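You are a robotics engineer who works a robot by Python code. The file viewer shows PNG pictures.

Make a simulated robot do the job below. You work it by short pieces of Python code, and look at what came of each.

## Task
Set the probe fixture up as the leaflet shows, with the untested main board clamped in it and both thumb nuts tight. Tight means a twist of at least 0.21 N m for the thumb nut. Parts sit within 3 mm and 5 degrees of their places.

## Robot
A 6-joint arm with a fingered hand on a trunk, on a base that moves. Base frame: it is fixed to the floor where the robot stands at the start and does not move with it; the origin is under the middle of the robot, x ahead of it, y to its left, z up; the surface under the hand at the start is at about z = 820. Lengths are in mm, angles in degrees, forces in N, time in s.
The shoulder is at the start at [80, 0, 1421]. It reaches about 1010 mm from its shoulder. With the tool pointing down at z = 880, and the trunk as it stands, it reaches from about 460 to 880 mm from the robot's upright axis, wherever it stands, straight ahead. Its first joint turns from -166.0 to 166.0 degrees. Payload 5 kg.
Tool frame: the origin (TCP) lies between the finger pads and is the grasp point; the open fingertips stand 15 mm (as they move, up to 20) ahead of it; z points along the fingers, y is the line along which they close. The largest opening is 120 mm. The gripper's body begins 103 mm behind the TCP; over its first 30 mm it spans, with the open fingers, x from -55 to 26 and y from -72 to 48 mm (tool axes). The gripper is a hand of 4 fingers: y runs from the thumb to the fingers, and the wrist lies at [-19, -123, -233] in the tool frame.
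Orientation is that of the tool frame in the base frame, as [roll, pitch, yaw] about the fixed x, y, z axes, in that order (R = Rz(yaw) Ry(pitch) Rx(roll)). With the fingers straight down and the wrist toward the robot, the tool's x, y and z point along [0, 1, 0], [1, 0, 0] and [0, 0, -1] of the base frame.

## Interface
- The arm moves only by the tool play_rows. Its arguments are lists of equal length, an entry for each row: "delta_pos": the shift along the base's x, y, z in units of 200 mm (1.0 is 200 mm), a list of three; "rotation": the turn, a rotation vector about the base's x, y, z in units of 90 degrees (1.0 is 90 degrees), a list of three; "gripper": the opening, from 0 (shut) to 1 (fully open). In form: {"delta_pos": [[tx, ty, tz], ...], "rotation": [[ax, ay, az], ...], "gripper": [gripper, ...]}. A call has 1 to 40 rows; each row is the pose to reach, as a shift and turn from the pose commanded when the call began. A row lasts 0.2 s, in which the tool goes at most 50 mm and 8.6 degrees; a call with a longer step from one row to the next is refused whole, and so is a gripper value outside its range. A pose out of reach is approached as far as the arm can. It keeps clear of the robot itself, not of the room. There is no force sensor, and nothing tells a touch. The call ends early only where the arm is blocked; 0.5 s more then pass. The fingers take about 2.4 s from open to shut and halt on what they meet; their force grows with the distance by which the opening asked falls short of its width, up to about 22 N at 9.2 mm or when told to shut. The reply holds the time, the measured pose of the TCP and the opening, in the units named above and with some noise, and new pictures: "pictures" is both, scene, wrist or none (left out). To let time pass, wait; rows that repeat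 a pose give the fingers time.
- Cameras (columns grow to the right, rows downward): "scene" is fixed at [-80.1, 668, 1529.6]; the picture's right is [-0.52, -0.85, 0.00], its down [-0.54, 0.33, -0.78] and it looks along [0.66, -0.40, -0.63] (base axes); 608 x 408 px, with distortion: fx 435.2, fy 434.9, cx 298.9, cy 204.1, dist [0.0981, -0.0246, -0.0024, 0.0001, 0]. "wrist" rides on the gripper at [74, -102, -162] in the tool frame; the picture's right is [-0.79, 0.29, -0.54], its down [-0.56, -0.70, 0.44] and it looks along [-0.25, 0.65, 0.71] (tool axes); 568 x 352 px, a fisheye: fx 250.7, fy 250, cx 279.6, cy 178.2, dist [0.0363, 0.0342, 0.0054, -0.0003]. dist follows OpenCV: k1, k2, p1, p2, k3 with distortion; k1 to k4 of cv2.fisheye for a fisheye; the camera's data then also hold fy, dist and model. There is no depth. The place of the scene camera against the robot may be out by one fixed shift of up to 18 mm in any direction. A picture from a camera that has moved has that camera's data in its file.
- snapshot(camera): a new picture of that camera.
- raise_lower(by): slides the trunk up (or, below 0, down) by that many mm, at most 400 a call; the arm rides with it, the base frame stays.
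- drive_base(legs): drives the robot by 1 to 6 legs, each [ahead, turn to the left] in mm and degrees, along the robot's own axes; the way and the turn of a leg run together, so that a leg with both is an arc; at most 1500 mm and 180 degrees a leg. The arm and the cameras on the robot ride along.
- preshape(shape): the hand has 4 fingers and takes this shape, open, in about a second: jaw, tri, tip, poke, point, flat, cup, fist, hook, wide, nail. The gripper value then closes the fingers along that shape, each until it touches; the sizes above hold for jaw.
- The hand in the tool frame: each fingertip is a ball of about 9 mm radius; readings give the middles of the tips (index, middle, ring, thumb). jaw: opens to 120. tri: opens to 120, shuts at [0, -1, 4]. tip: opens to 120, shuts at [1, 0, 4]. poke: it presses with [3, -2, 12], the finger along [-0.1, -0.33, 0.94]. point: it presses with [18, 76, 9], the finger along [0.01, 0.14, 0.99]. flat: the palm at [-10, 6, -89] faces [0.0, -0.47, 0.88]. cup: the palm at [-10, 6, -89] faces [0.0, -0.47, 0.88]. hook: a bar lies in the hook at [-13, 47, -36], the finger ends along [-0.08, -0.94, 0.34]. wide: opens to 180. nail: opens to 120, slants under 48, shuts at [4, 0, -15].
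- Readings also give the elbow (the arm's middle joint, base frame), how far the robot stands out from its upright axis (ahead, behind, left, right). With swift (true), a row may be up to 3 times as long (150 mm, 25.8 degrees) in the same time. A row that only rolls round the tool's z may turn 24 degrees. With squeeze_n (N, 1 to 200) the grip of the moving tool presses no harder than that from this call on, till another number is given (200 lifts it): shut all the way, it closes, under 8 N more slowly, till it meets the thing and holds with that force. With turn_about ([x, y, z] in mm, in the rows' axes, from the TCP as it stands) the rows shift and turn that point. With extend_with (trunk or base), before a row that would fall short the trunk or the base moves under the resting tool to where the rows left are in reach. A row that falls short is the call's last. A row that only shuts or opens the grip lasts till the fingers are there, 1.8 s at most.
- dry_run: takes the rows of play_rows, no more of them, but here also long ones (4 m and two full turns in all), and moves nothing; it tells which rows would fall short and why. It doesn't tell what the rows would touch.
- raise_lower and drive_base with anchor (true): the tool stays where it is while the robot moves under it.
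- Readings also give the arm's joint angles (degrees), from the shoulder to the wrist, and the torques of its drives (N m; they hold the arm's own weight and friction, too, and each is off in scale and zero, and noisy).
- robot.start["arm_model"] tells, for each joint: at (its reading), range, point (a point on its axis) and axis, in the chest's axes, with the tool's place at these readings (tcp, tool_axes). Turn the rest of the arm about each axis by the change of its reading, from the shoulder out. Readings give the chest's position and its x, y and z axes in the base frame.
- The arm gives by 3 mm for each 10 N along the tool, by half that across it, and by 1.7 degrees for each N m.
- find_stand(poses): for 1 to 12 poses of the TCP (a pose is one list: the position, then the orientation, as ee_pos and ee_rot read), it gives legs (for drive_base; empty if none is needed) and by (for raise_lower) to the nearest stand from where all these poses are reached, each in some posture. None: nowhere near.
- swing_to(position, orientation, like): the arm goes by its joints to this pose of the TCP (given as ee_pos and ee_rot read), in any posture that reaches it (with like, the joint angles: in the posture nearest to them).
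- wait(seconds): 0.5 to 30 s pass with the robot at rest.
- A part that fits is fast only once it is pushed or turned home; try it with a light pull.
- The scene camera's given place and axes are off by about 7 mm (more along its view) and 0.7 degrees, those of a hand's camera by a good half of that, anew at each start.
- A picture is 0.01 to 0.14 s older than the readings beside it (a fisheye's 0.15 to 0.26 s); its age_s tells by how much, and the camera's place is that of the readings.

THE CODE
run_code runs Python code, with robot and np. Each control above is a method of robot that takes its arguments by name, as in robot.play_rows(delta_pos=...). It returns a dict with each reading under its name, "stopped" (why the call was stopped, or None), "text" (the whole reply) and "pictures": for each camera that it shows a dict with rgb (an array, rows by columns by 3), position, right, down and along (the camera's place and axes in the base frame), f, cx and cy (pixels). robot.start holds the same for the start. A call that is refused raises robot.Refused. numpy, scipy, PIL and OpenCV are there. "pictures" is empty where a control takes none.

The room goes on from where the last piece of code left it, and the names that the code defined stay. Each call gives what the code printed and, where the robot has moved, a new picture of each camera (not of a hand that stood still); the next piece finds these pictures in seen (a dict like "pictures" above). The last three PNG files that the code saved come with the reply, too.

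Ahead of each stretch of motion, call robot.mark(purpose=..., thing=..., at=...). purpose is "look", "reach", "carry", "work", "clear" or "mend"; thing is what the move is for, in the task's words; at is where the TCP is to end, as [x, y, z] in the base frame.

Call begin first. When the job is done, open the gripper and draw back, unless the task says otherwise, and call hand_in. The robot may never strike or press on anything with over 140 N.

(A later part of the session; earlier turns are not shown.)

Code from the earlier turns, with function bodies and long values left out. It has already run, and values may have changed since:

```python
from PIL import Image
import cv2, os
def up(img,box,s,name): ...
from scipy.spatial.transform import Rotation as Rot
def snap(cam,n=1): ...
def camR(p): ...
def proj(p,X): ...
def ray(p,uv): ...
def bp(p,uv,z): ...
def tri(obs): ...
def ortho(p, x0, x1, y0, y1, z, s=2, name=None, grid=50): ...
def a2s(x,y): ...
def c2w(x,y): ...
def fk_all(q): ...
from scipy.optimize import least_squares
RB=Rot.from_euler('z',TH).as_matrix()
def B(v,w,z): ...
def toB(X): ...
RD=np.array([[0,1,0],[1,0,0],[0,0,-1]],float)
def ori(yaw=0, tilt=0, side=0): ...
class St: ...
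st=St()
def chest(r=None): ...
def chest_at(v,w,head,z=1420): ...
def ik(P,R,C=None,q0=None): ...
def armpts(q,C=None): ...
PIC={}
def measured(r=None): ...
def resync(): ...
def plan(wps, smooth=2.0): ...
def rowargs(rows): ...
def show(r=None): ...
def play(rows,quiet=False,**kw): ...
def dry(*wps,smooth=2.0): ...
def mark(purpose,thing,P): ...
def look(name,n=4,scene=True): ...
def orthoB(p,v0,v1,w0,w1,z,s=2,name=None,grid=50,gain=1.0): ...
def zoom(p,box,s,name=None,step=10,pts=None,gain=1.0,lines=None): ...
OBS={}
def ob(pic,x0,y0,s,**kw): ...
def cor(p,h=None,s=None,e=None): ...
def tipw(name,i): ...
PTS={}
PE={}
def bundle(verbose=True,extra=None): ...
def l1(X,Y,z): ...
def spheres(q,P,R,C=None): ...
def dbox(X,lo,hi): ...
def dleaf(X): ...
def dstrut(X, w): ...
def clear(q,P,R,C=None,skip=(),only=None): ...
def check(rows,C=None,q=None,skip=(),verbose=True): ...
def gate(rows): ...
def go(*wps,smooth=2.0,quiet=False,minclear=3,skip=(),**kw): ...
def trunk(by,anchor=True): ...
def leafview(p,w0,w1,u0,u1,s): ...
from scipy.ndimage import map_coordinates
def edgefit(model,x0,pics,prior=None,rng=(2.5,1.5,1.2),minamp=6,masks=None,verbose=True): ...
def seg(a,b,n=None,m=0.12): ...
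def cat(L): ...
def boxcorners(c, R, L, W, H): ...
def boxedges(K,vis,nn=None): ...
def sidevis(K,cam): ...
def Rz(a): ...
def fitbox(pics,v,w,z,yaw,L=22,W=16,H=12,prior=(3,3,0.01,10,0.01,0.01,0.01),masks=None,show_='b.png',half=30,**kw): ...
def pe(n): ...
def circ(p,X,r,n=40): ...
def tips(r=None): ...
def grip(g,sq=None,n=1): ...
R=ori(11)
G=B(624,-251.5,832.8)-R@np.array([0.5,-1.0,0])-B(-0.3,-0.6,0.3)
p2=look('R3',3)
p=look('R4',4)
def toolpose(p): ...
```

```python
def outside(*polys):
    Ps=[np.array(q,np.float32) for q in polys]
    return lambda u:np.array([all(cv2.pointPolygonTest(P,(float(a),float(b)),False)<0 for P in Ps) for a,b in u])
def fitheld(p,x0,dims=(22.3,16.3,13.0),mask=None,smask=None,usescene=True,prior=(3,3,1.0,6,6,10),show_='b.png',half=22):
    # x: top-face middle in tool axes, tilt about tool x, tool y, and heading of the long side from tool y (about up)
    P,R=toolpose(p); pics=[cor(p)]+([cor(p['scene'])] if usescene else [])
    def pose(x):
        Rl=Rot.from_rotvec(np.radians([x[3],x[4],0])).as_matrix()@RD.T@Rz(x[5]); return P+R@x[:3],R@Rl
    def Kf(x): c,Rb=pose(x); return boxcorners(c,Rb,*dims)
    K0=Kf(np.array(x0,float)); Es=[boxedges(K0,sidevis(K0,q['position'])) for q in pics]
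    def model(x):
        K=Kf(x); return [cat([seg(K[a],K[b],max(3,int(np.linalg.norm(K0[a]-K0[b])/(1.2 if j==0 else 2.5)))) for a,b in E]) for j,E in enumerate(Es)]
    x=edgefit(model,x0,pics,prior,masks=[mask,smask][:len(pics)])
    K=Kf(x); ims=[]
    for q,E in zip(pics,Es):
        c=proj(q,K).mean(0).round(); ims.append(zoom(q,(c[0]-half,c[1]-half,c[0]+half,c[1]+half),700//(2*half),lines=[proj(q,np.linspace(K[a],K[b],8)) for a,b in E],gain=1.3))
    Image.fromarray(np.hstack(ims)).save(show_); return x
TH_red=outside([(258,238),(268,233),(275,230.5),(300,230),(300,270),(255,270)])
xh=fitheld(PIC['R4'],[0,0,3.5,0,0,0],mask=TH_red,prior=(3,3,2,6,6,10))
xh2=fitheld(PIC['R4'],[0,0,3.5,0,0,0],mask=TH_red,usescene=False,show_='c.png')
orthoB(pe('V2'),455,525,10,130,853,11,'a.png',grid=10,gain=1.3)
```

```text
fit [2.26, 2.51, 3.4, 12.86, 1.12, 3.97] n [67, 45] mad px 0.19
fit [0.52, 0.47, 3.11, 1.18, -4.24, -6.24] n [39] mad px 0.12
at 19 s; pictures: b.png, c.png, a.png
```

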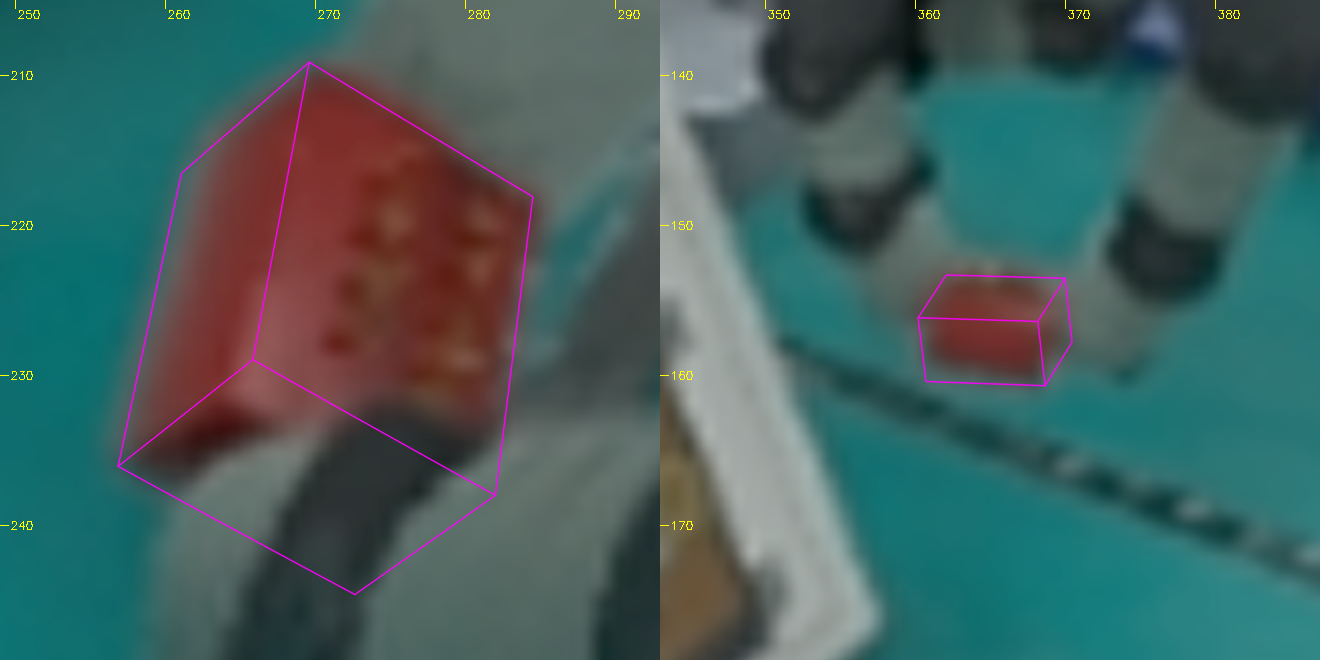

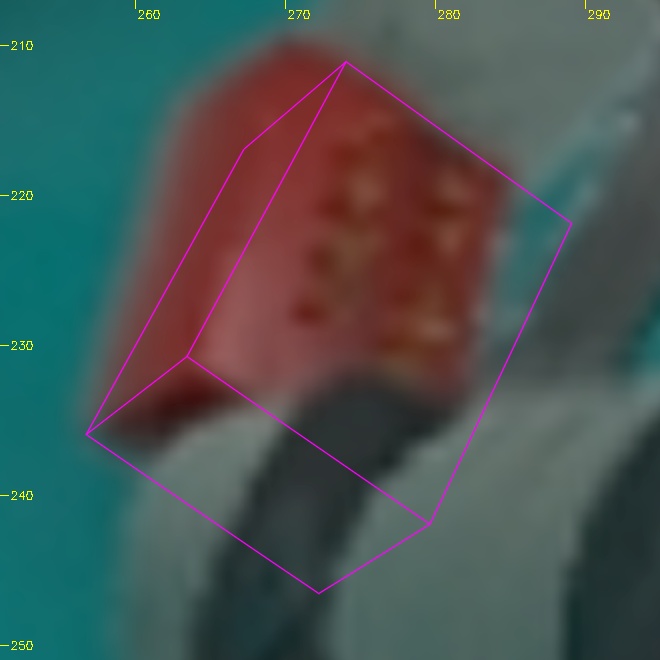

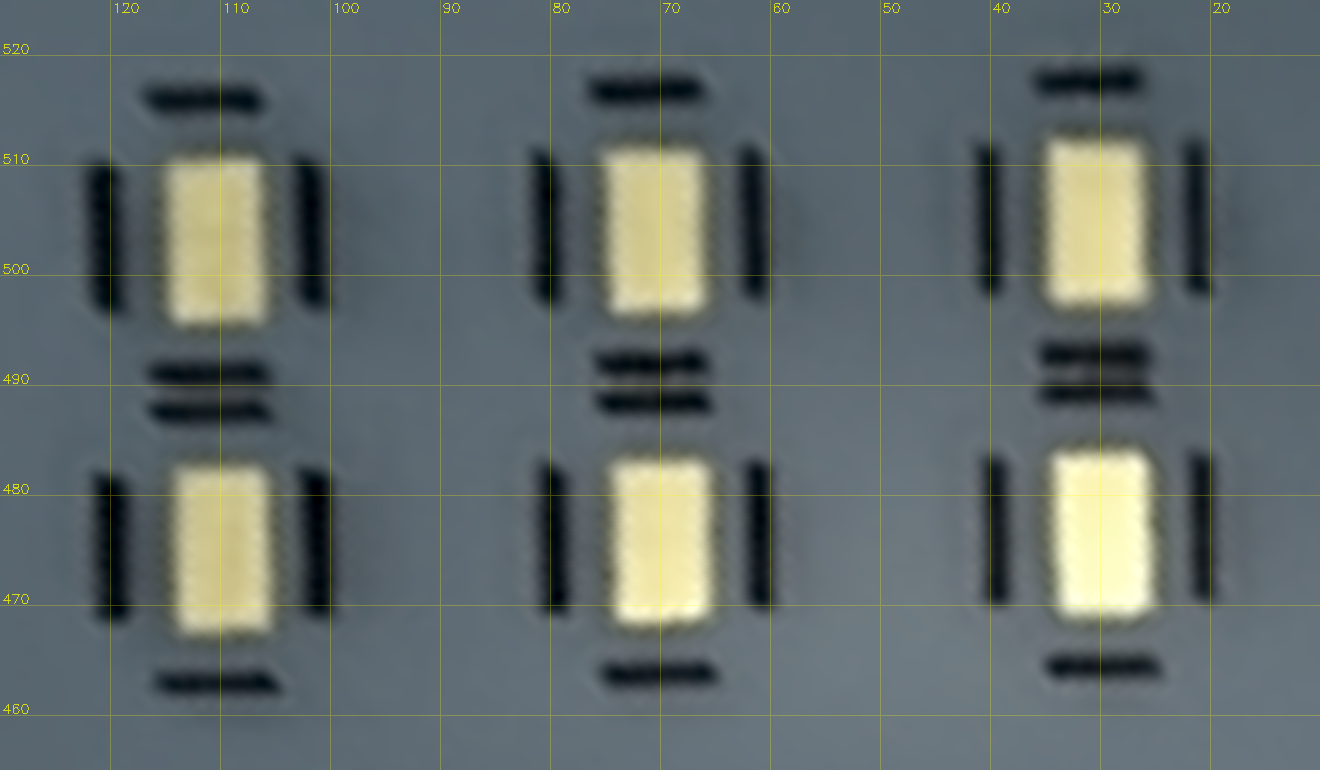

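```python
def heldpose(x,P,R):
    Rl=Rot.from_rotvec(np.radians([x[3],x[4],0])).as_matrix()@RD.T@Rz(x[5]); return P+R@np.array(x[:3]),R@Rl
def pnp(p,picks,x0,dims=(22,16,13),prior=(5,5,1,8,8,20)):
    P,R=toolpose(p); c=cor(p); idx=list(picks); uv=np.array([picks[i] for i in idx])
    def f(x): return np.r_[((proj(c,boxcorners(*heldpose(x,P,R),*dims)[idx])-uv)/0.4).ravel(),(x-np.array(x0))/prior]
    s=least_squares(f,np.array(x0,float)); print('pnp',np.round(s.x,2).tolist(),'res',np.round(s.fun[:-6]*0.4,1)); return s.x
z=lambda X,Y:(249+X/15,205+Y/15)
x1=pnp(PIC['R4'],{0:z(298,45),1:z(520,165),3:z(195,388),7:z(88,447),4:z(178,105)},[0,0,3.4,0,0,0])
xh=fitheld(PIC['R4'],x1,mask=TH_red,usescene=False,prior=(1,1,.5,3,3,4),show_='b.png')
xr=fitheld(PIC['R2'],[1.2,0,1.6,0,0,0],mask=outside([(255,245),(262,242.5),(300,241),(300,270),(255,270)]),usescene=False,prior=(3,3,.1,.1,.1,5),show_='c.png')
```

```text
pnp [4.03, 1.53, 3.56, -2.63, 2.09, 7.37] res [-0.2 -0.1  0.2 -0.1  0.2  0.2 -0.4 -0.2  0.1  0.3]
fit [2.12, 1.24, 3.84, 3.25, 3.31, 4.83] n [68] mad px 0.12
fit [1.63, -2.12, 1.56, -0.05, 0.0, -0.01] n [97] mad px 0.09
at 19 s; pictures: b.png, c.png
```

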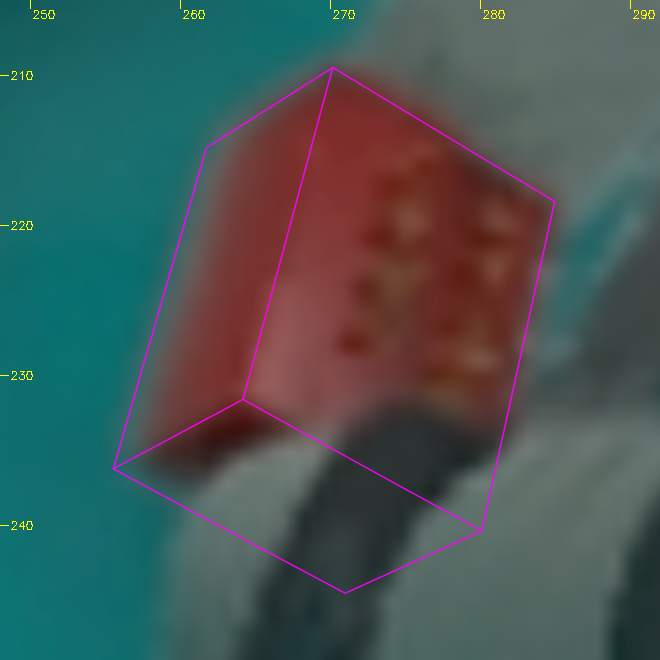

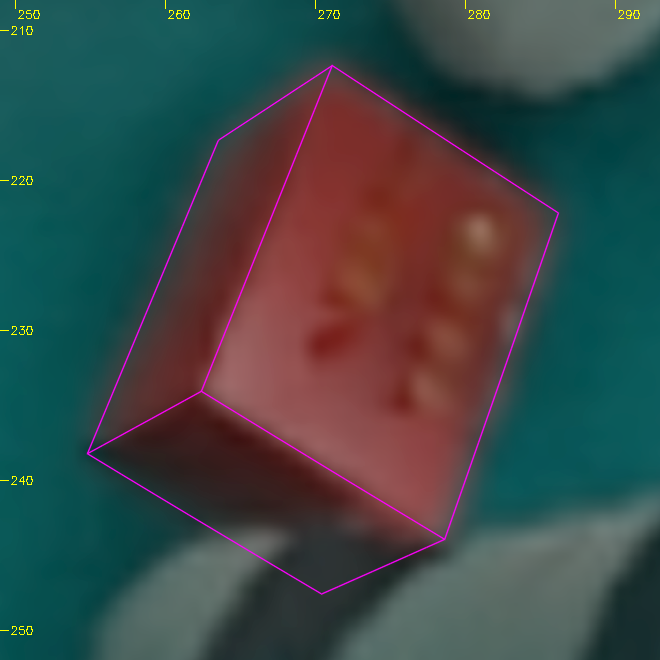

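```python
FY=1.1
SEAT={k:toB(PTS['pad'+k])[:2] for k in ('BL','BM','BR','FL','FM','FR')}
def placepose(xh,vw,ztop,yaw,H=13):
    # tool pose that puts the held block's bottom middle over vw, its long side at heading yaw
    R=ori(yaw-xh[5]); c,Rb=heldpose(xh,np.zeros(3),R); bot=c-Rb[:,2]*H
    return B(vw[0],vw[1],ztop)-bot,R
xh=np.array([2.8,1.3,3.6,0,2,6.0])
P,R=placepose(xh,SEAT['BL'],852.5+9,FY); print(toB(P))
go(dict(P=B(580,-170,955),R=ori(5)),dict(P=B(525,40,958),R=R),dict(P=P+B(0,-8,45)),dict(P=P,v=18)); tips()
p=look('R5',5); zoom(p,(200,160,350,300),9,'a.png',gain=1.3); zoom(p['scene'],(295,215,365,275),14,'b.png',gain=1.3)
```

```text
[501.7 107.3 878.1]
rows 15 ik err 0.0 joint margin 36.2 max dq 9.9 q end [-42.7  -7.2   0.   98.6 -19.  -59.1  32.7] 
  near: {'leaf': (14.1, 24, 0), 'base': (9.1, 19, 14), 'postR': (21.2, 19, 7)}
t 22.5 bench [502.1 108.  878.4] err [0.4 0.6 0.3] [-0.1  0.3  0.1] w 17.2 q [-42.5, -7.1, 0.0, 98.7, -18.6, -59.4, 32.1] stopped None
tips [ 2.3 17.1  5.1] [  1.  -18.    2.1] mid [ 1.6 -0.4  3.6] gap 17.3 width 17.2
at 23 s; pictures: scene, wrist, a.png, b.png
```

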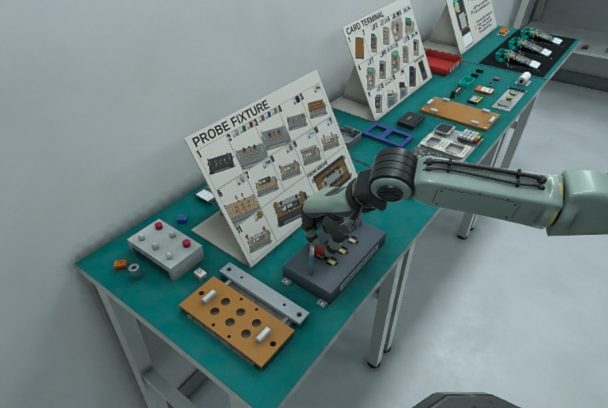

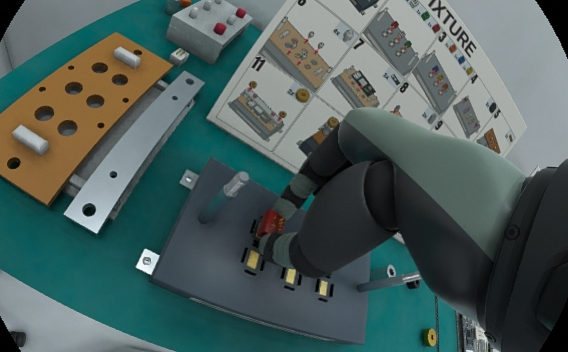

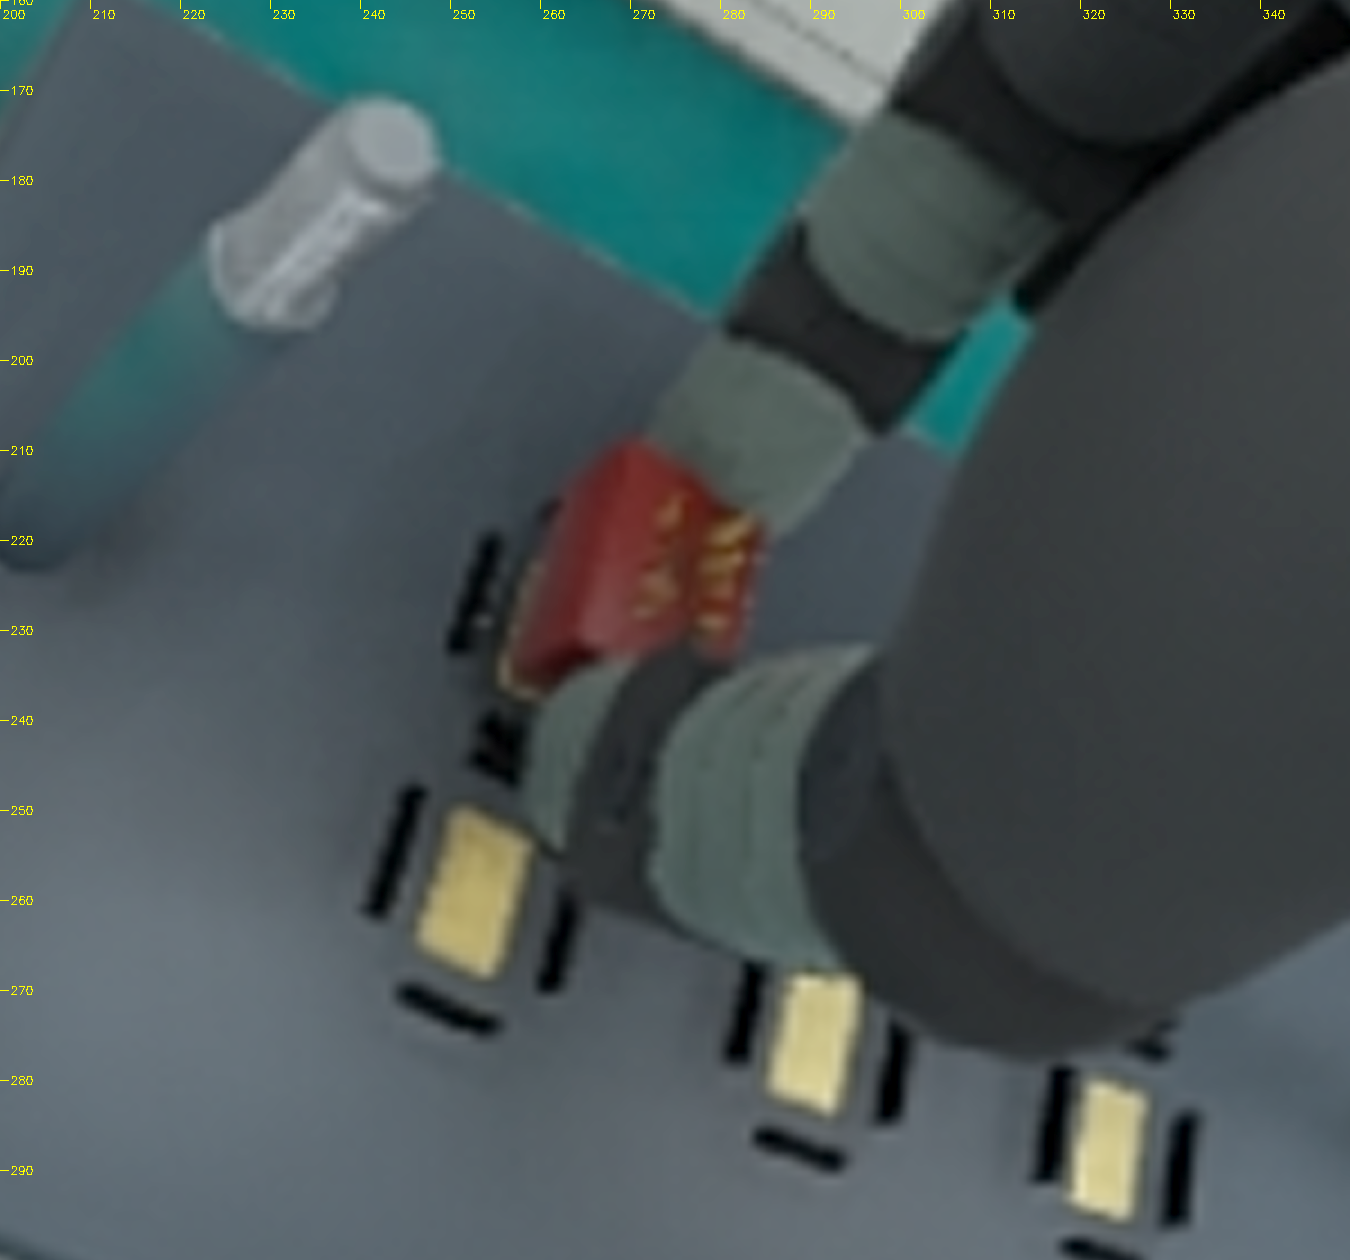

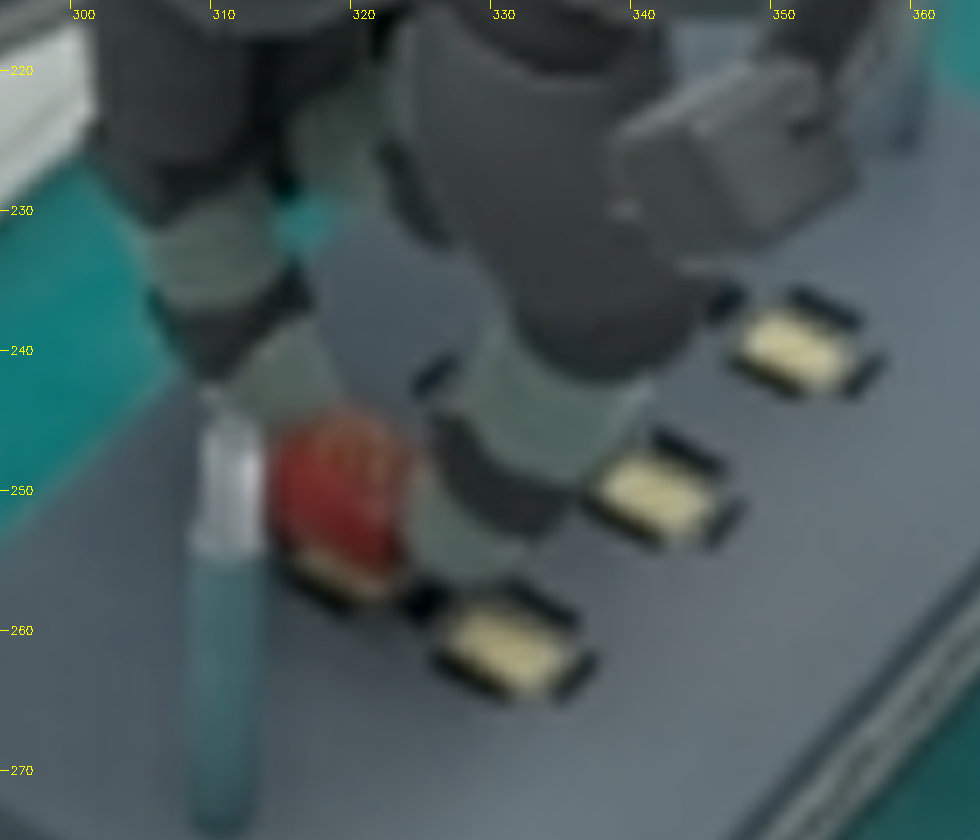

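```python
def refine_blob(p,uv,r=4,dark=True):
    # centroid of a dark or bright blob near uv
    g=cv2.cvtColor(p['rgb'],cv2.COLOR_RGB2GRAY).astype(float); uv=np.array(uv,float)
    for it in range(4):
        s=4; n=int(r*s); xs=uv[0]+np.arange(-n,n+1)/s; ys=uv[1]+np.arange(-n,n+1)/s; X,Y=np.meshgrid(xs,ys)
        v=map_coordinates(g,[Y,X],order=3,mode='nearest'); v=-v if dark else v
        rr=np.hypot(X-uv[0],Y-uv[1]); ins=rr<=r; bg=np.median(v[(rr>r*.85)&ins]); pk=np.percentile(v[rr<r*.4],70)
        m=((v>(bg+pk)/2)&ins).astype(np.uint8); nl,lab=cv2.connectedComponents(m)
        if nl<2: return uv
        k=np.bincount(lab[rr<r*.45],minlength=nl)[1:].argmax()+1; m=lab==k
        uv=np.array([X[m].mean(),Y[m].mean()])
    return uv
ob('R5',200,160,9,padFL=(474,893),padFM=(815,1043),padFR=(1107,1149),postL_top=(389,146))
zoom(PIC['R5'],(0,0,260,290),5,'a.png',gain=1.2)
zoom(PIC['R5'],(300,230,460,352),8,'b.png',gain=1.2)
```

```text
at 23 s; pictures: a.png, b.png
```

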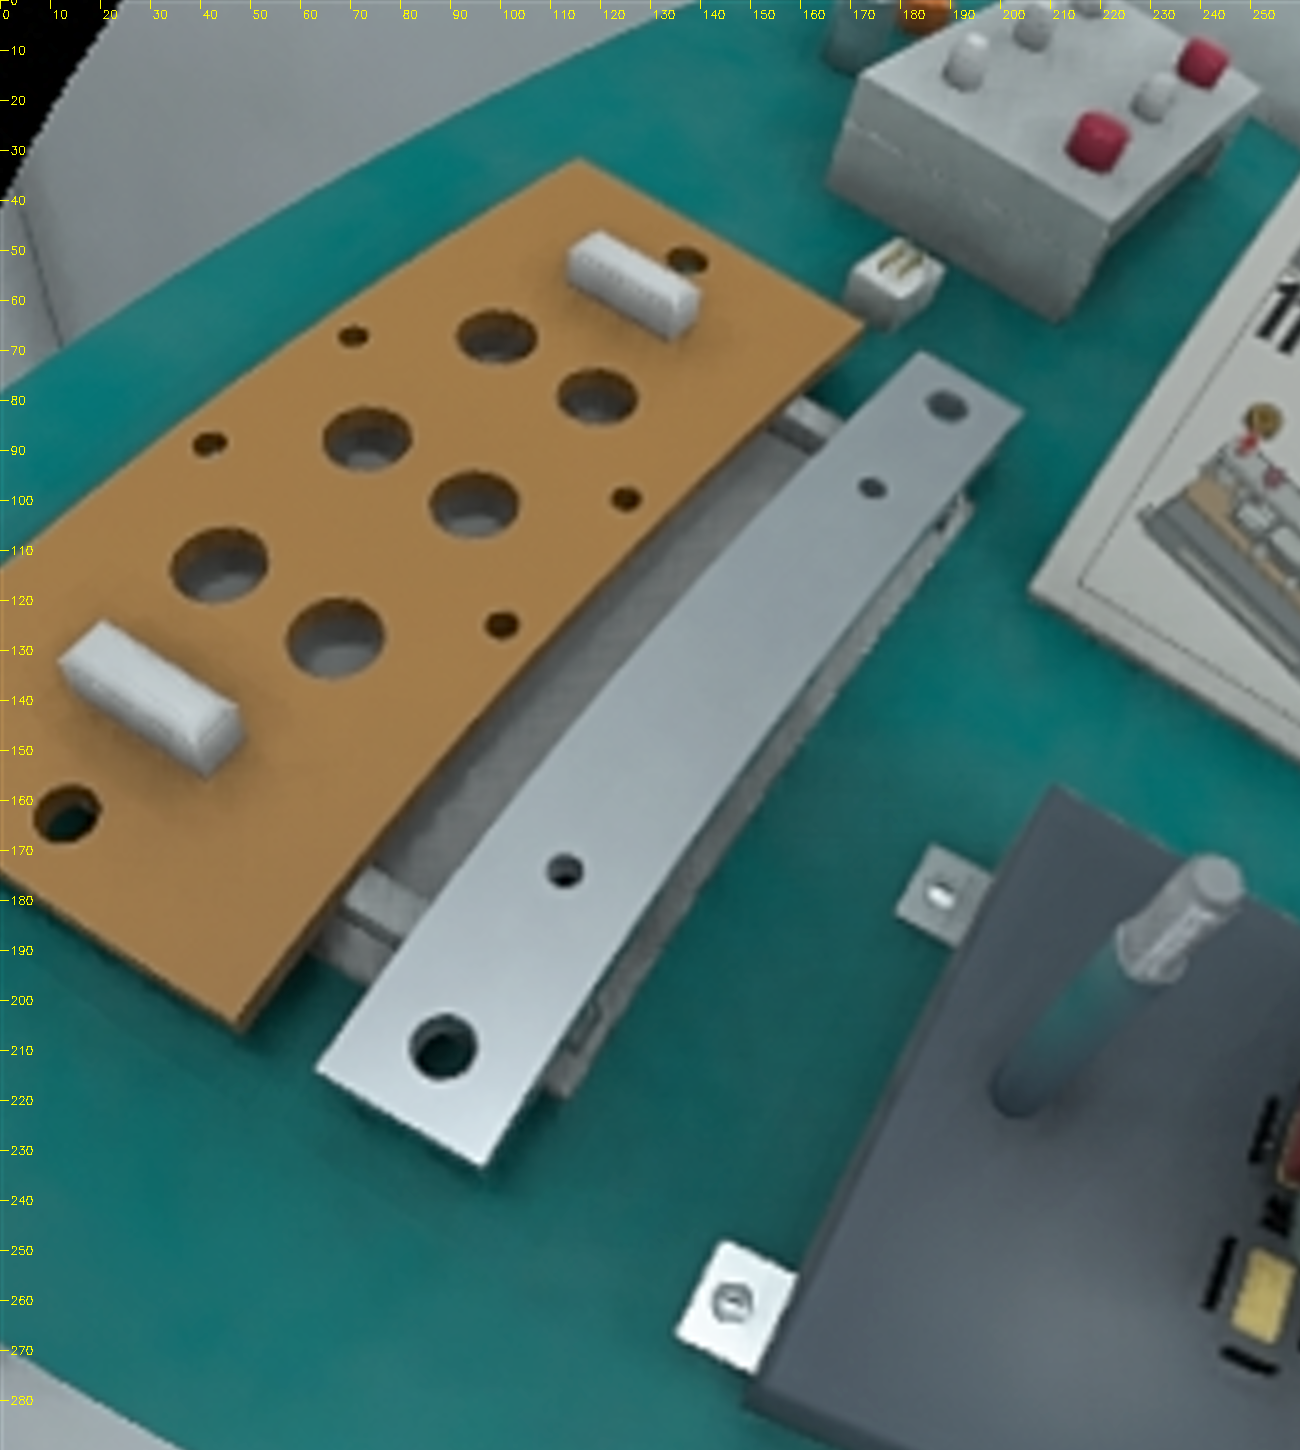

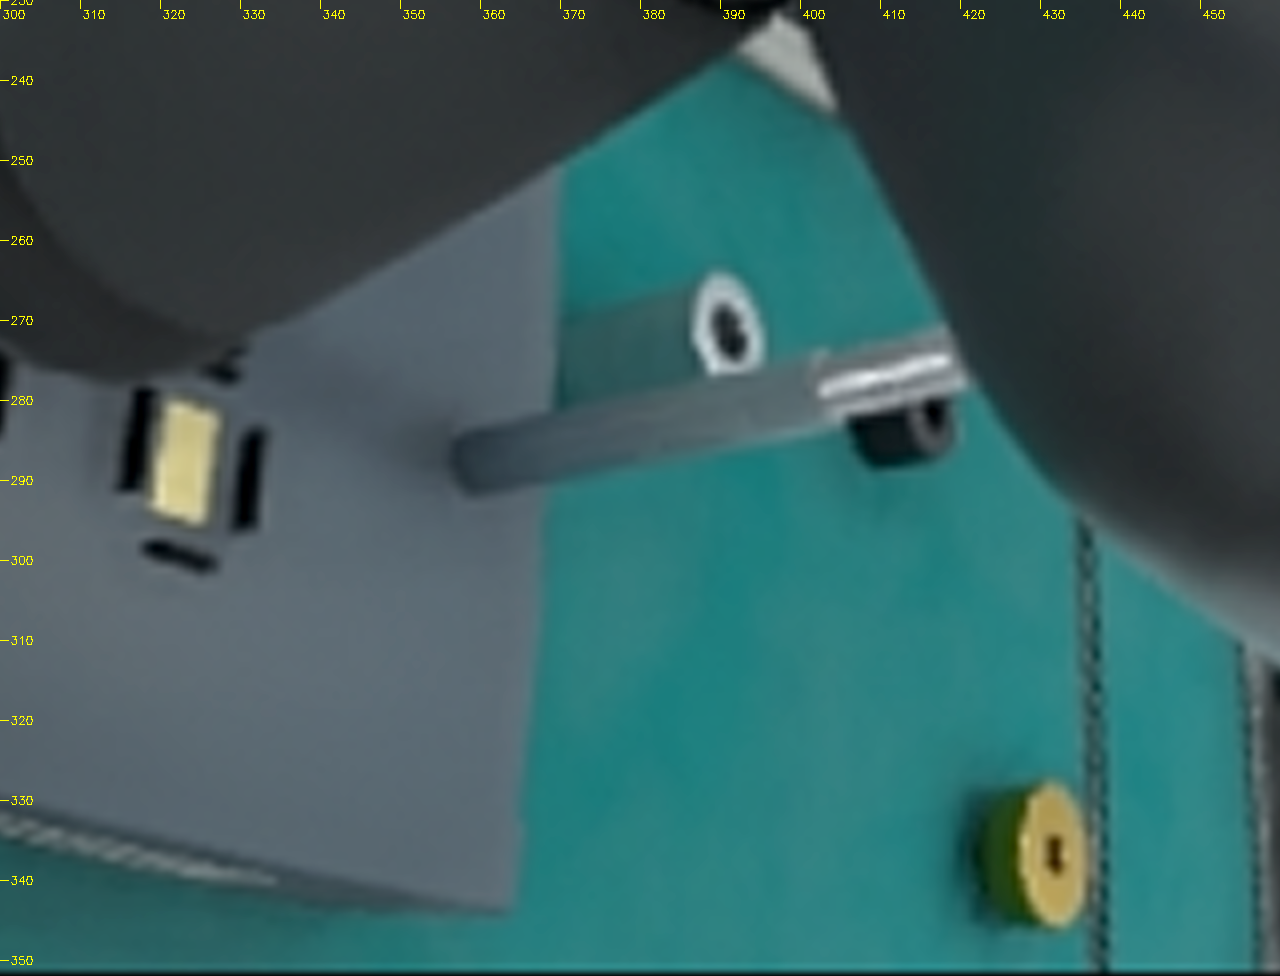

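```python
ob('R5',0,0,5,plBL=(580,156),plBR=(867,324),plFR=(238,1022),plH2=(67,813),plO_BR=(597,397),plP_BR=(626,499),plP_FR=(502,625),plP_BL=(353,336),plP_FL=(210,444),barBL=(921,350),barBR=(1026,412),barFL=(314,1070),barFR=(484,1167),barH1=(947,405),barS1=(873,488),barS2=(565,871),barH2=(444,1047),rackFL=(858,78),rackFR=(1107,223),rackBR=(1262,89),baseBL=(1055,784),tabB=(941,893),tabF=(733,1303))
ob('R5',300,230,8,greyA=(728,331),nutA=(1055,854),baseFR=(518,912))
for k in ('postR_bot','postL_bot'): OBS.pop(k,None)
bundle(False)
for k in PTS:
    if k[:3] in('pad','pl','bar','bas','pos','tab','gre','nut') or k[:2]=='pl': print(k,toB(PTS[k]),end='; ')
p=cor(PIC['R5']); print()
for k in ('padFL','padFM','padFR'): print(k,toB(bp(p,OBS[k]['R5'],PTS[k][2])))
print(PE)
```

```text
h [0.05, 3.14, -4.43, -0.18, 0.14, -0.08] sd [0.93, 0.88, 1.31, 0.1, 0.11, 0.1] 
s [20.21, 2.79, 5.92, 0.55, -0.11, 0.06]
{'L1': 0.21, 'R1': 0.09, 'R5': 0.16, 'S': 0.18, 'V1': 0.19, 'V2': 0.19, 'W0': 0.14, 'FT': 0.56, 'FW': 1.81}
nutA [ 467.2 -237.5  832.4]; postR_top [491.7 -21.8 932.1]; postR_bot [491.8 -22.3 854.9]; greyA [534.7 -89.4 848.7]; greyB [784.8 372.2 849.6]; barBR [650.5 234.8 839.6]; tabBL [919.2 427.9 818.6]; postL_bot [488.1 162.7 853.1]; padBR [505.3  30.7 852.8]; padFR [476.8  30.1 853.2]; padBM [504.6  70.8 853.2]; padFM [475.7  70.1 853.5]; padBL [503.8 111.  852.6]; padFL [475.3 110.2 853. ]; baseBR [552.5 -39.2 851.6]; baseBL [548.2 181.  851.6]; barBL [651.3 265.3 838.1]; barH1 [637.7 250.3 838.9]; barS1 [601.5 249.2 838.9]; plH1 [636.3 326.2 836.4]; plBL [648.  371.8 837.2]; plBR [649.6 280.9 837.7]; plO_BR [584.3 311.3 836.5]; plP_BR [564.5 288.1 836.7]; tabRB [538.2 -47.3 821. ]; postL_top [488.5 162.3 930.3]; baseFR [432.3 -37.9 855.2]; tabB [533.1 189.1 821. ]; tabF [442.9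 187.4 821. ]; barS2 [489.1 247.2 838.3]; barH2 [452.9 246.5 838. ]; plH2 [451.6 322.9 836.2]; plFR [439.6 277.3 834.6]; plP_FR [524.4 287.4 836.5]; plP_BL [563.2 361.6 836.7]; plP_FL [523.3 361.  836.2]; barFR [440.  230.9 838. ]; barFL [439.4 261.9 836.5]; 
padFL [475.7 110.1 853. ]
padFM [475.6  70.  853.5]
padFR [477.1  30.1 853.2]
{'L1': array([ 0.3, -0.1,  0.6, -0.1, -0. , -0.1]), 'W0': array([-0.2, -0.5, -0.1, -0.1,  0. , -0. ]), 'V1': array([-0.1,  0.5, -0.7,  0.1,  0. ,  0. ]), 'V2': array([ 0.2, -0.3,  0.2,  0. , -0.1,  0. ]), 'R1': array([-0.1,  0.4,  0.1,  0.1,  0. ,  0.1]), 'R5': array([-0. , -0.1, -0.1, -0. ,  0.1,  0. ])}
at 23 s; pictures: none, as the robot has not moved
```

```python
p=PIC['R5']
xh=fitheld(p,[3,1.3,3.7,0,2,6],dims=(22,16,12.6),mask=TH_red,usescene=False,prior=(1.5,1.5,.5,4,4,4),show_='b.png')
g=cv2.cvtColor(p['rgb'],cv2.COLOR_RGB2GRAY); g=np.clip((g.astype(float)-25)*2.6,0,255).astype(np.uint8)
P,R=toolpose(p); K=boxcorners(*heldpose(xh,P,R),22,16,12.6); s=cor(p['scene'])
a=zoom(np.dstack([g]*3),(249,205,293,249),15); b=zoom(p,(249,205,293,249),15,gain=1.4)
Image.fromarray(np.hstack([a,b])).save('a.png')
E=boxedges(K,sidevis(K,s['position']))
zoom(s,(305,235,335,265),22,'c.png',gain=1.4,lines=[proj(s,np.linspace(K[a],K[b],4)) for a,b in E])
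print(toB(K[4:]),toB(K[4:].mean(0)))
```

```text
fit [1.83, 1.76, 3.67, 4.22, 6.92, 6.39] n [65] mad px 0.1
[[513.9 119.5 862.5]
 [514.3 103.6 860.5]
 [492.4 102.9 861.9]
 [492.  118.8 864. ]] [503.1 111.2 862.2]
at 23 s; pictures: b.png, a.png, c.png
```

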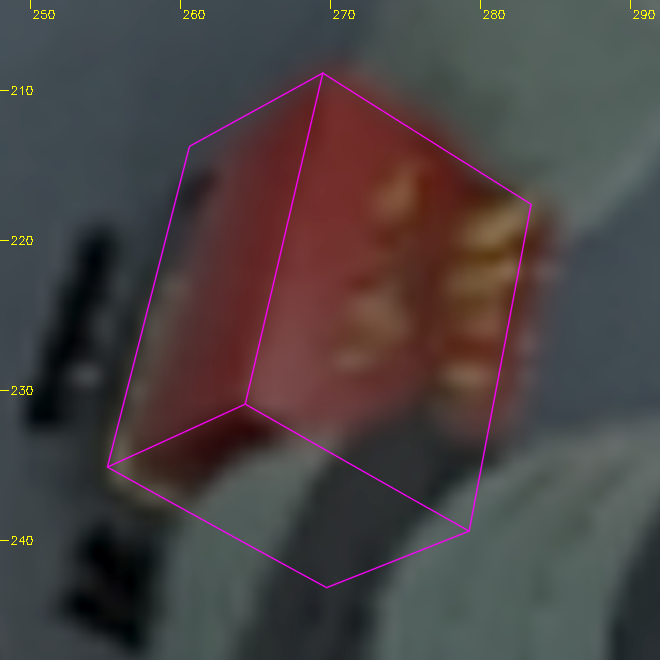

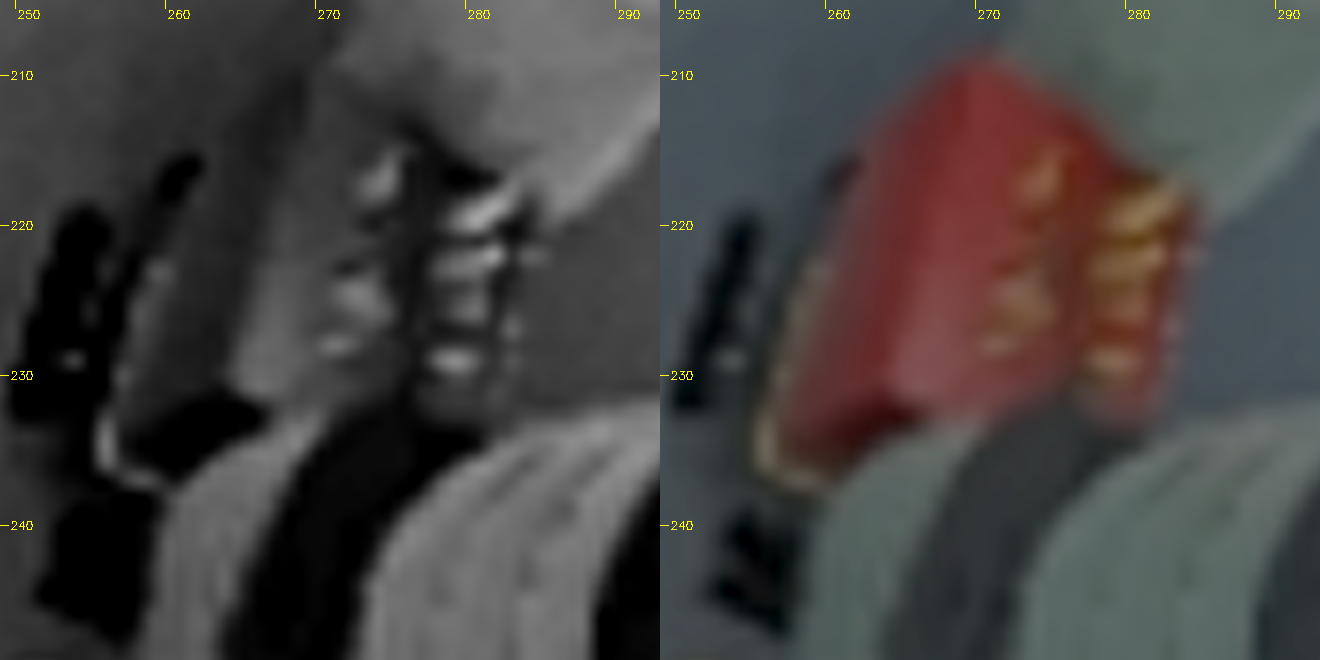

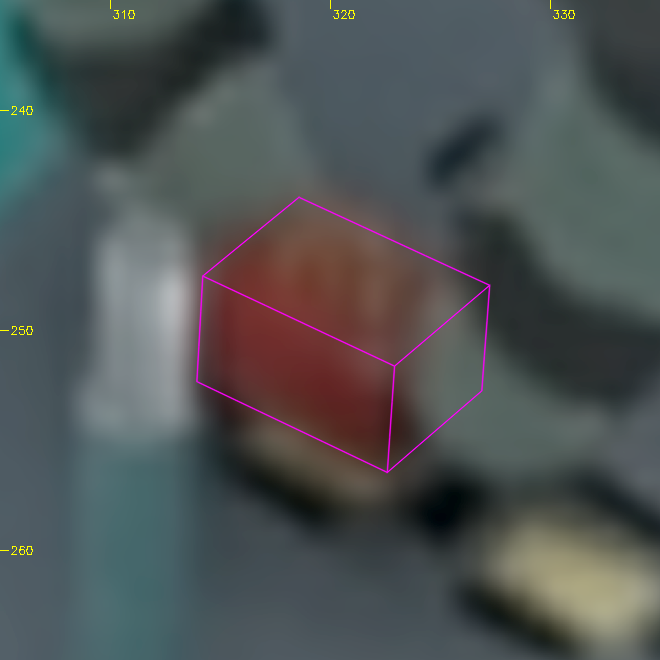

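```python
z=lambda X,Y:(249+X/15,205+Y/15)
z2=lambda X,Y:(249+X/15,208+Y/15)
for H in (12,13):
    pnp(PIC['R2'],{0:z2(330,68),1:z2(557,213),3:z2(204,392),7:z2(92,455),4:z2(225,140),2:z2(445,538)},[1.6,-2,834.6-820-H,0,0,0],dims=(22,16,H),prior=(5,5,.3,8,8,20))
    x1=pnp(PIC['R5'],{0:z(318,62),1:z(545,195),3:z(228,385),7:z(120,452),4:z(213,128)},[3,1,836.4-820-H,0,0,6],dims=(22,16,H),prior=(5,5,.5,8,8,20))
    P,R=toolpose(PIC['R5']); K=boxcorners(*heldpose(x1,P,R),22,16,H); print(toB(K[4:]),toB(K[4:].mean(0)))
xh=x1; E=boxedges(K,sidevis(K,cor(p)['position'])); c=cor(p)
zoom(p,(249,205,293,249),15,'a.png',gain=1.4,lines=[proj(c,np.linspace(K[a],K[b],4)) for a,b in E])
E=boxedges(K,sidevis(K,s['position']))
zoom(s,(305,235,335,265),22,'c.png',gain=1.4,lines=[proj(s,np.linspace(K[a],K[b],4)) for a,b in E])
```

```text
pnp [1.55, -1.67, 2.53, -0.18, -0.12, 0.39] res [-0.   0.2 -0.3  0.1 -0.   0.1  0.5 -0.3  0.   0.  -0.2 -0.1]
pnp [0.78, 2.67, 4.39, 1.66, 1.53, 4.54] res [ 0.3 -0.1 -0.1 -0.4 -0.   0.2 -0.2 -0.2  0.   0.4]
[[515.5 116.8 861.9]
 [515.4 100.8 861.4]
 [493.4 100.9 862.1]
 [493.5 116.9 862.6]] [504.4 108.9 862. ]
pnp [1.83, -2.09, 1.6, -0.96, -0.64, 0.28] res [ 0.2  0.1  0.1 -0.1 -0.1  0.1  0.  -0.1 -0.2  0.1 -0.1 -0.1]
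pnp [0.98, 2.35, 3.56, 0.82, 0.88, 4.55] res [ 0.5 -0.2  0.3 -0.6  0.   0.2 -0.6  0.1 -0.2  0.5]
[[515.3 116.9 861.7]
 [515.2 100.9 861.5]
 [493.2 101.  861.9]
 [493.3 117.  862.1]] [504.3 109.  861.8]
at 23 s; pictures: a.png, c.png
```

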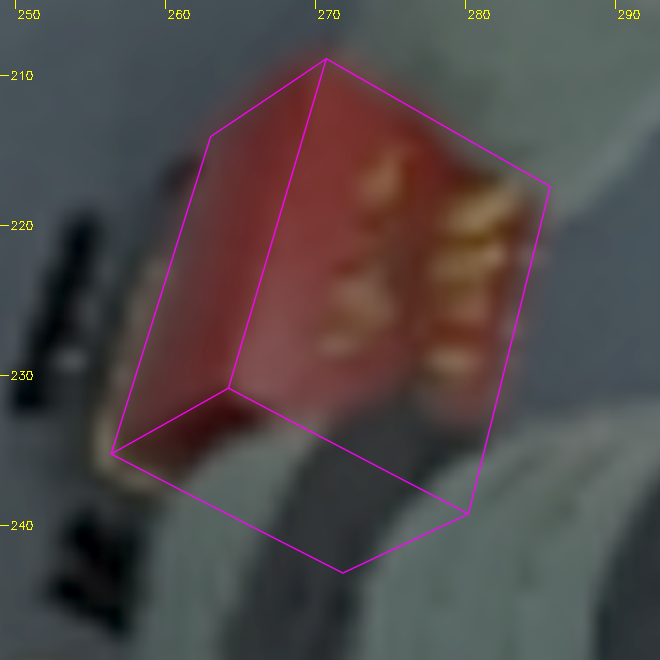

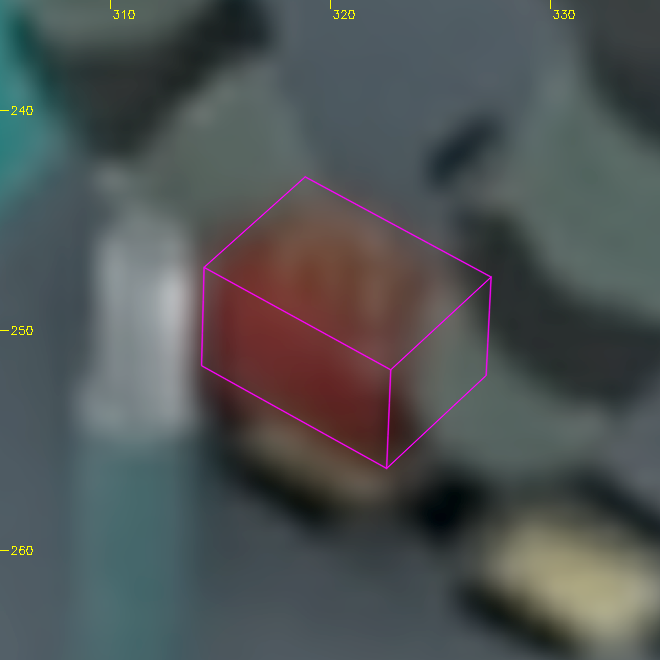

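```python
def turn(a,R=None): return Rz(a)@(st.R if R is None else R)
P0=st.P.copy(); R1=turn(1.2)
go(dict(P=P0+B(-0.3,1.5,-4),R=R1,v=3),dict(P=P0+B(-0.3,1.5,-11),v=2.5),smooth=1.2,skip=('base',)); tips(); print(st.r['joint torques'])
p=look('R6',4); zoom(p,(235,195,305,275),12,'a.png',gain=1.4); zoom(p['scene'],(305,235,345,270),18,'b.png',gain=1.3)
```

```text
rows 6 ik err 0.0 joint margin 48.6 max dq 0.7 q end [-42.5  -7.1   0.   96.7 -18.5 -56.9  31.8] 
  near: {}
t 23.9 bench [502.1 108.9 870.5] err [0.8 0.1 3.4] [ 0.   0.  -0.2] w 17.4 q [-42.3, -7.1, 0.0, 97.2, -18.3, -57.5, 31.5] stopped None
tips [ 0.9 18.2  5.1] [  0.6 -16.6   3.7] mid [0.8 0.8 4.4] gap 16.8 width 17.4
[0.46, 6.97, 0.69, 7.09, 0.21, 0.94, -0.08]
at 24 s; pictures: scene, wrist, a.png, b.png
```

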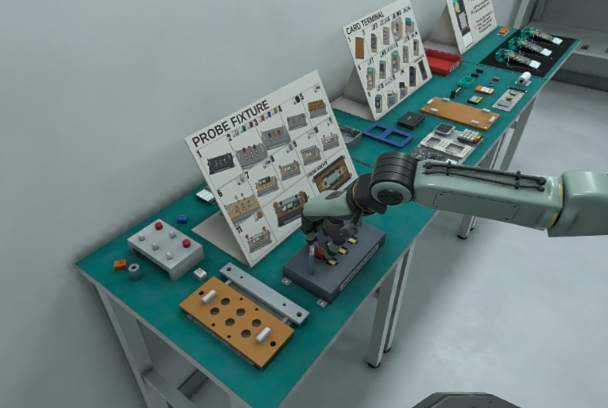

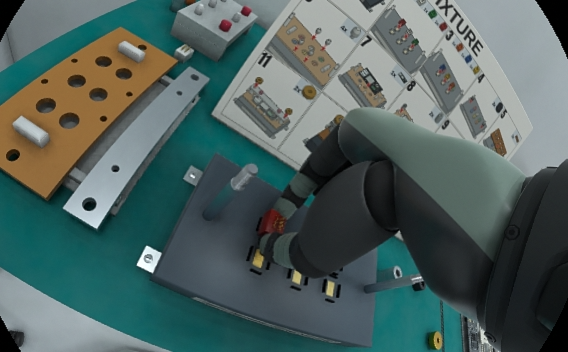

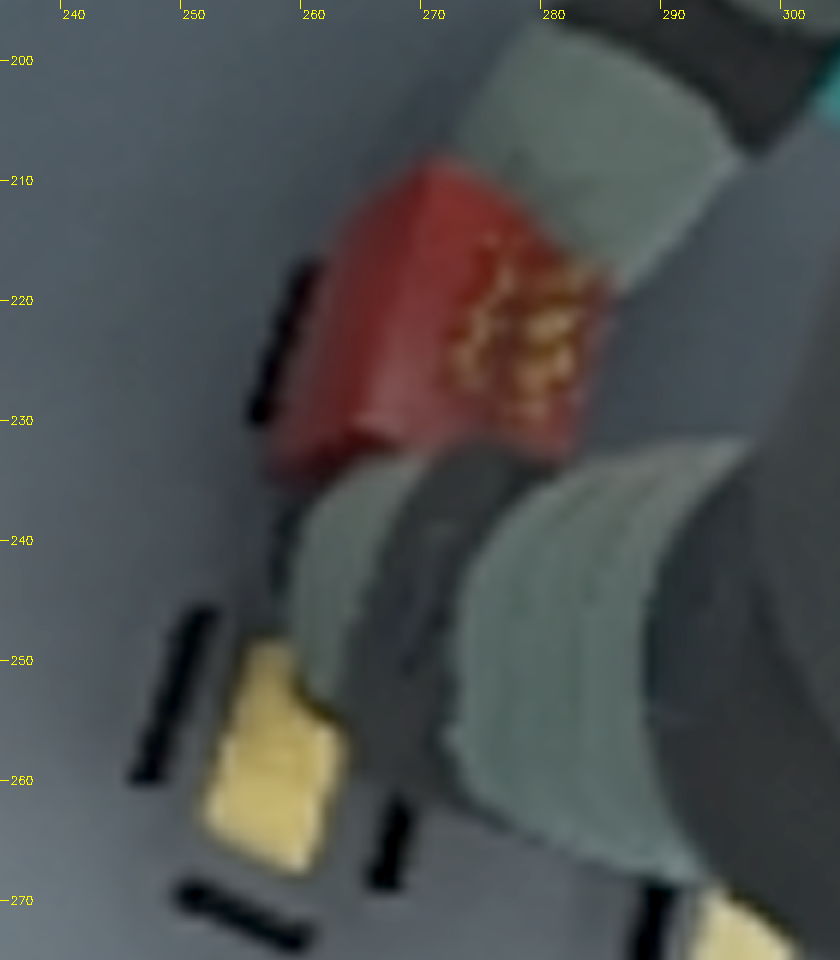

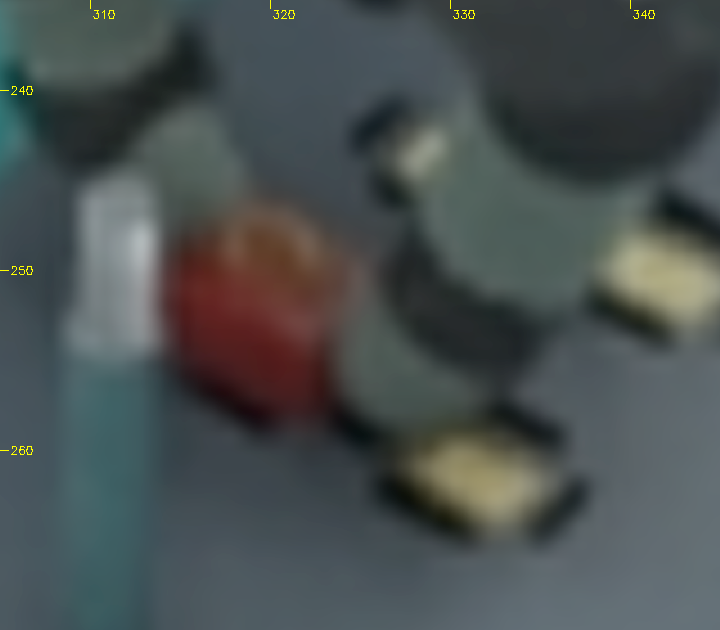

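```python
def register(p,names=None,verbose=True):
    # refine a wrist picture's pose on known blobs (pads, plate holes)
    c=cor(p); obs=[]
    for k,(dark,r_mm) in (names or {}).items():
        u=proj(c,PTS[k])[0]; rp=r_mm*250/np.linalg.norm(PTS[k]-c['position'])
        if not(rp<u[0]<568-rp and rp<u[1]<352-rp): continue
        v=refine_blob(p,u,rp,dark)
        if np.linalg.norm(v-u)<2.0: obs.append((k,v))
    X=np.array([PTS[k] for k,v in obs]); U=np.array([v for k,v in obs])
    s=least_squares(lambda e:np.r_[((proj(cor(p,e=e),X)-U)/0.2).ravel(),e[:3]/0.4,e[3:]/0.12],np.zeros(6),loss='soft_l1')
    if verbose: print('reg',np.round(s.x,2).tolist(),{k:np.round(s.fun[2*i:2*i+2]*0.2,1).tolist() for i,(k,v) in enumerate(obs)})
    return cor(p,e=s.x)
def lum(p,lo=25,k=2.6):
    g=cv2.cvtColor(p['rgb'],cv2.COLOR_RGB2GRAY); g=np.clip((g.astype(float)-lo)*k,0,255).astype(np.uint8); return np.dstack([g]*3)
def boxlines(c,K,col=(255,0,255)): return [(proj(c,np.linspace(K[a],K[b],5)),col) for a,b in boxedges(K,sidevis(K,c['position']))]
SEAT={k:toB(PTS['pad'+k])[:2] for k in ('BL','BM','BR','FL','FM','FR')}
ZB=852.6
def seatK(k,dz=0): return boxcorners(B(*SEAT[k],ZB+12+dz),RB@Rz(FY),22,16,12)
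p=PIC['R6']; c=register(p,dict(padFR=(False,11),barS2=(True,6),barH2=(True,9),plP_FR=(True,6),plP_BR=(True,6),plH2=(True,9),barH1=(True,9)))
box=(245,200,295,250)
Image.fromarray(np.hstack([zoom(lum(p),box,14),zoom(p,box,14,gain=1.4,lines=boxlines(c,seatK('BL')))])).save('a.png')
s=cor(p['scene']); zoom(s,(305,235,345,270),18,'b.png',gain=1.3,lines=boxlines(s,seatK('BL')))
```

```text
reg [0.08, 0.07, -0.86, -0.04, 0.04, -0.01] {'padFR': [-0.0, 0.0], 'barS2': [-0.1, 0.0], 'barH2': [0.1, -0.0], 'plP_FR': [-0.0, 0.1], 'plP_BR': [-0.1, 0.2], 'plH2': [0.1, -0.2], 'barH1': [-0.1, -0.1]}
at 24 s; pictures: a.png, b.png
```

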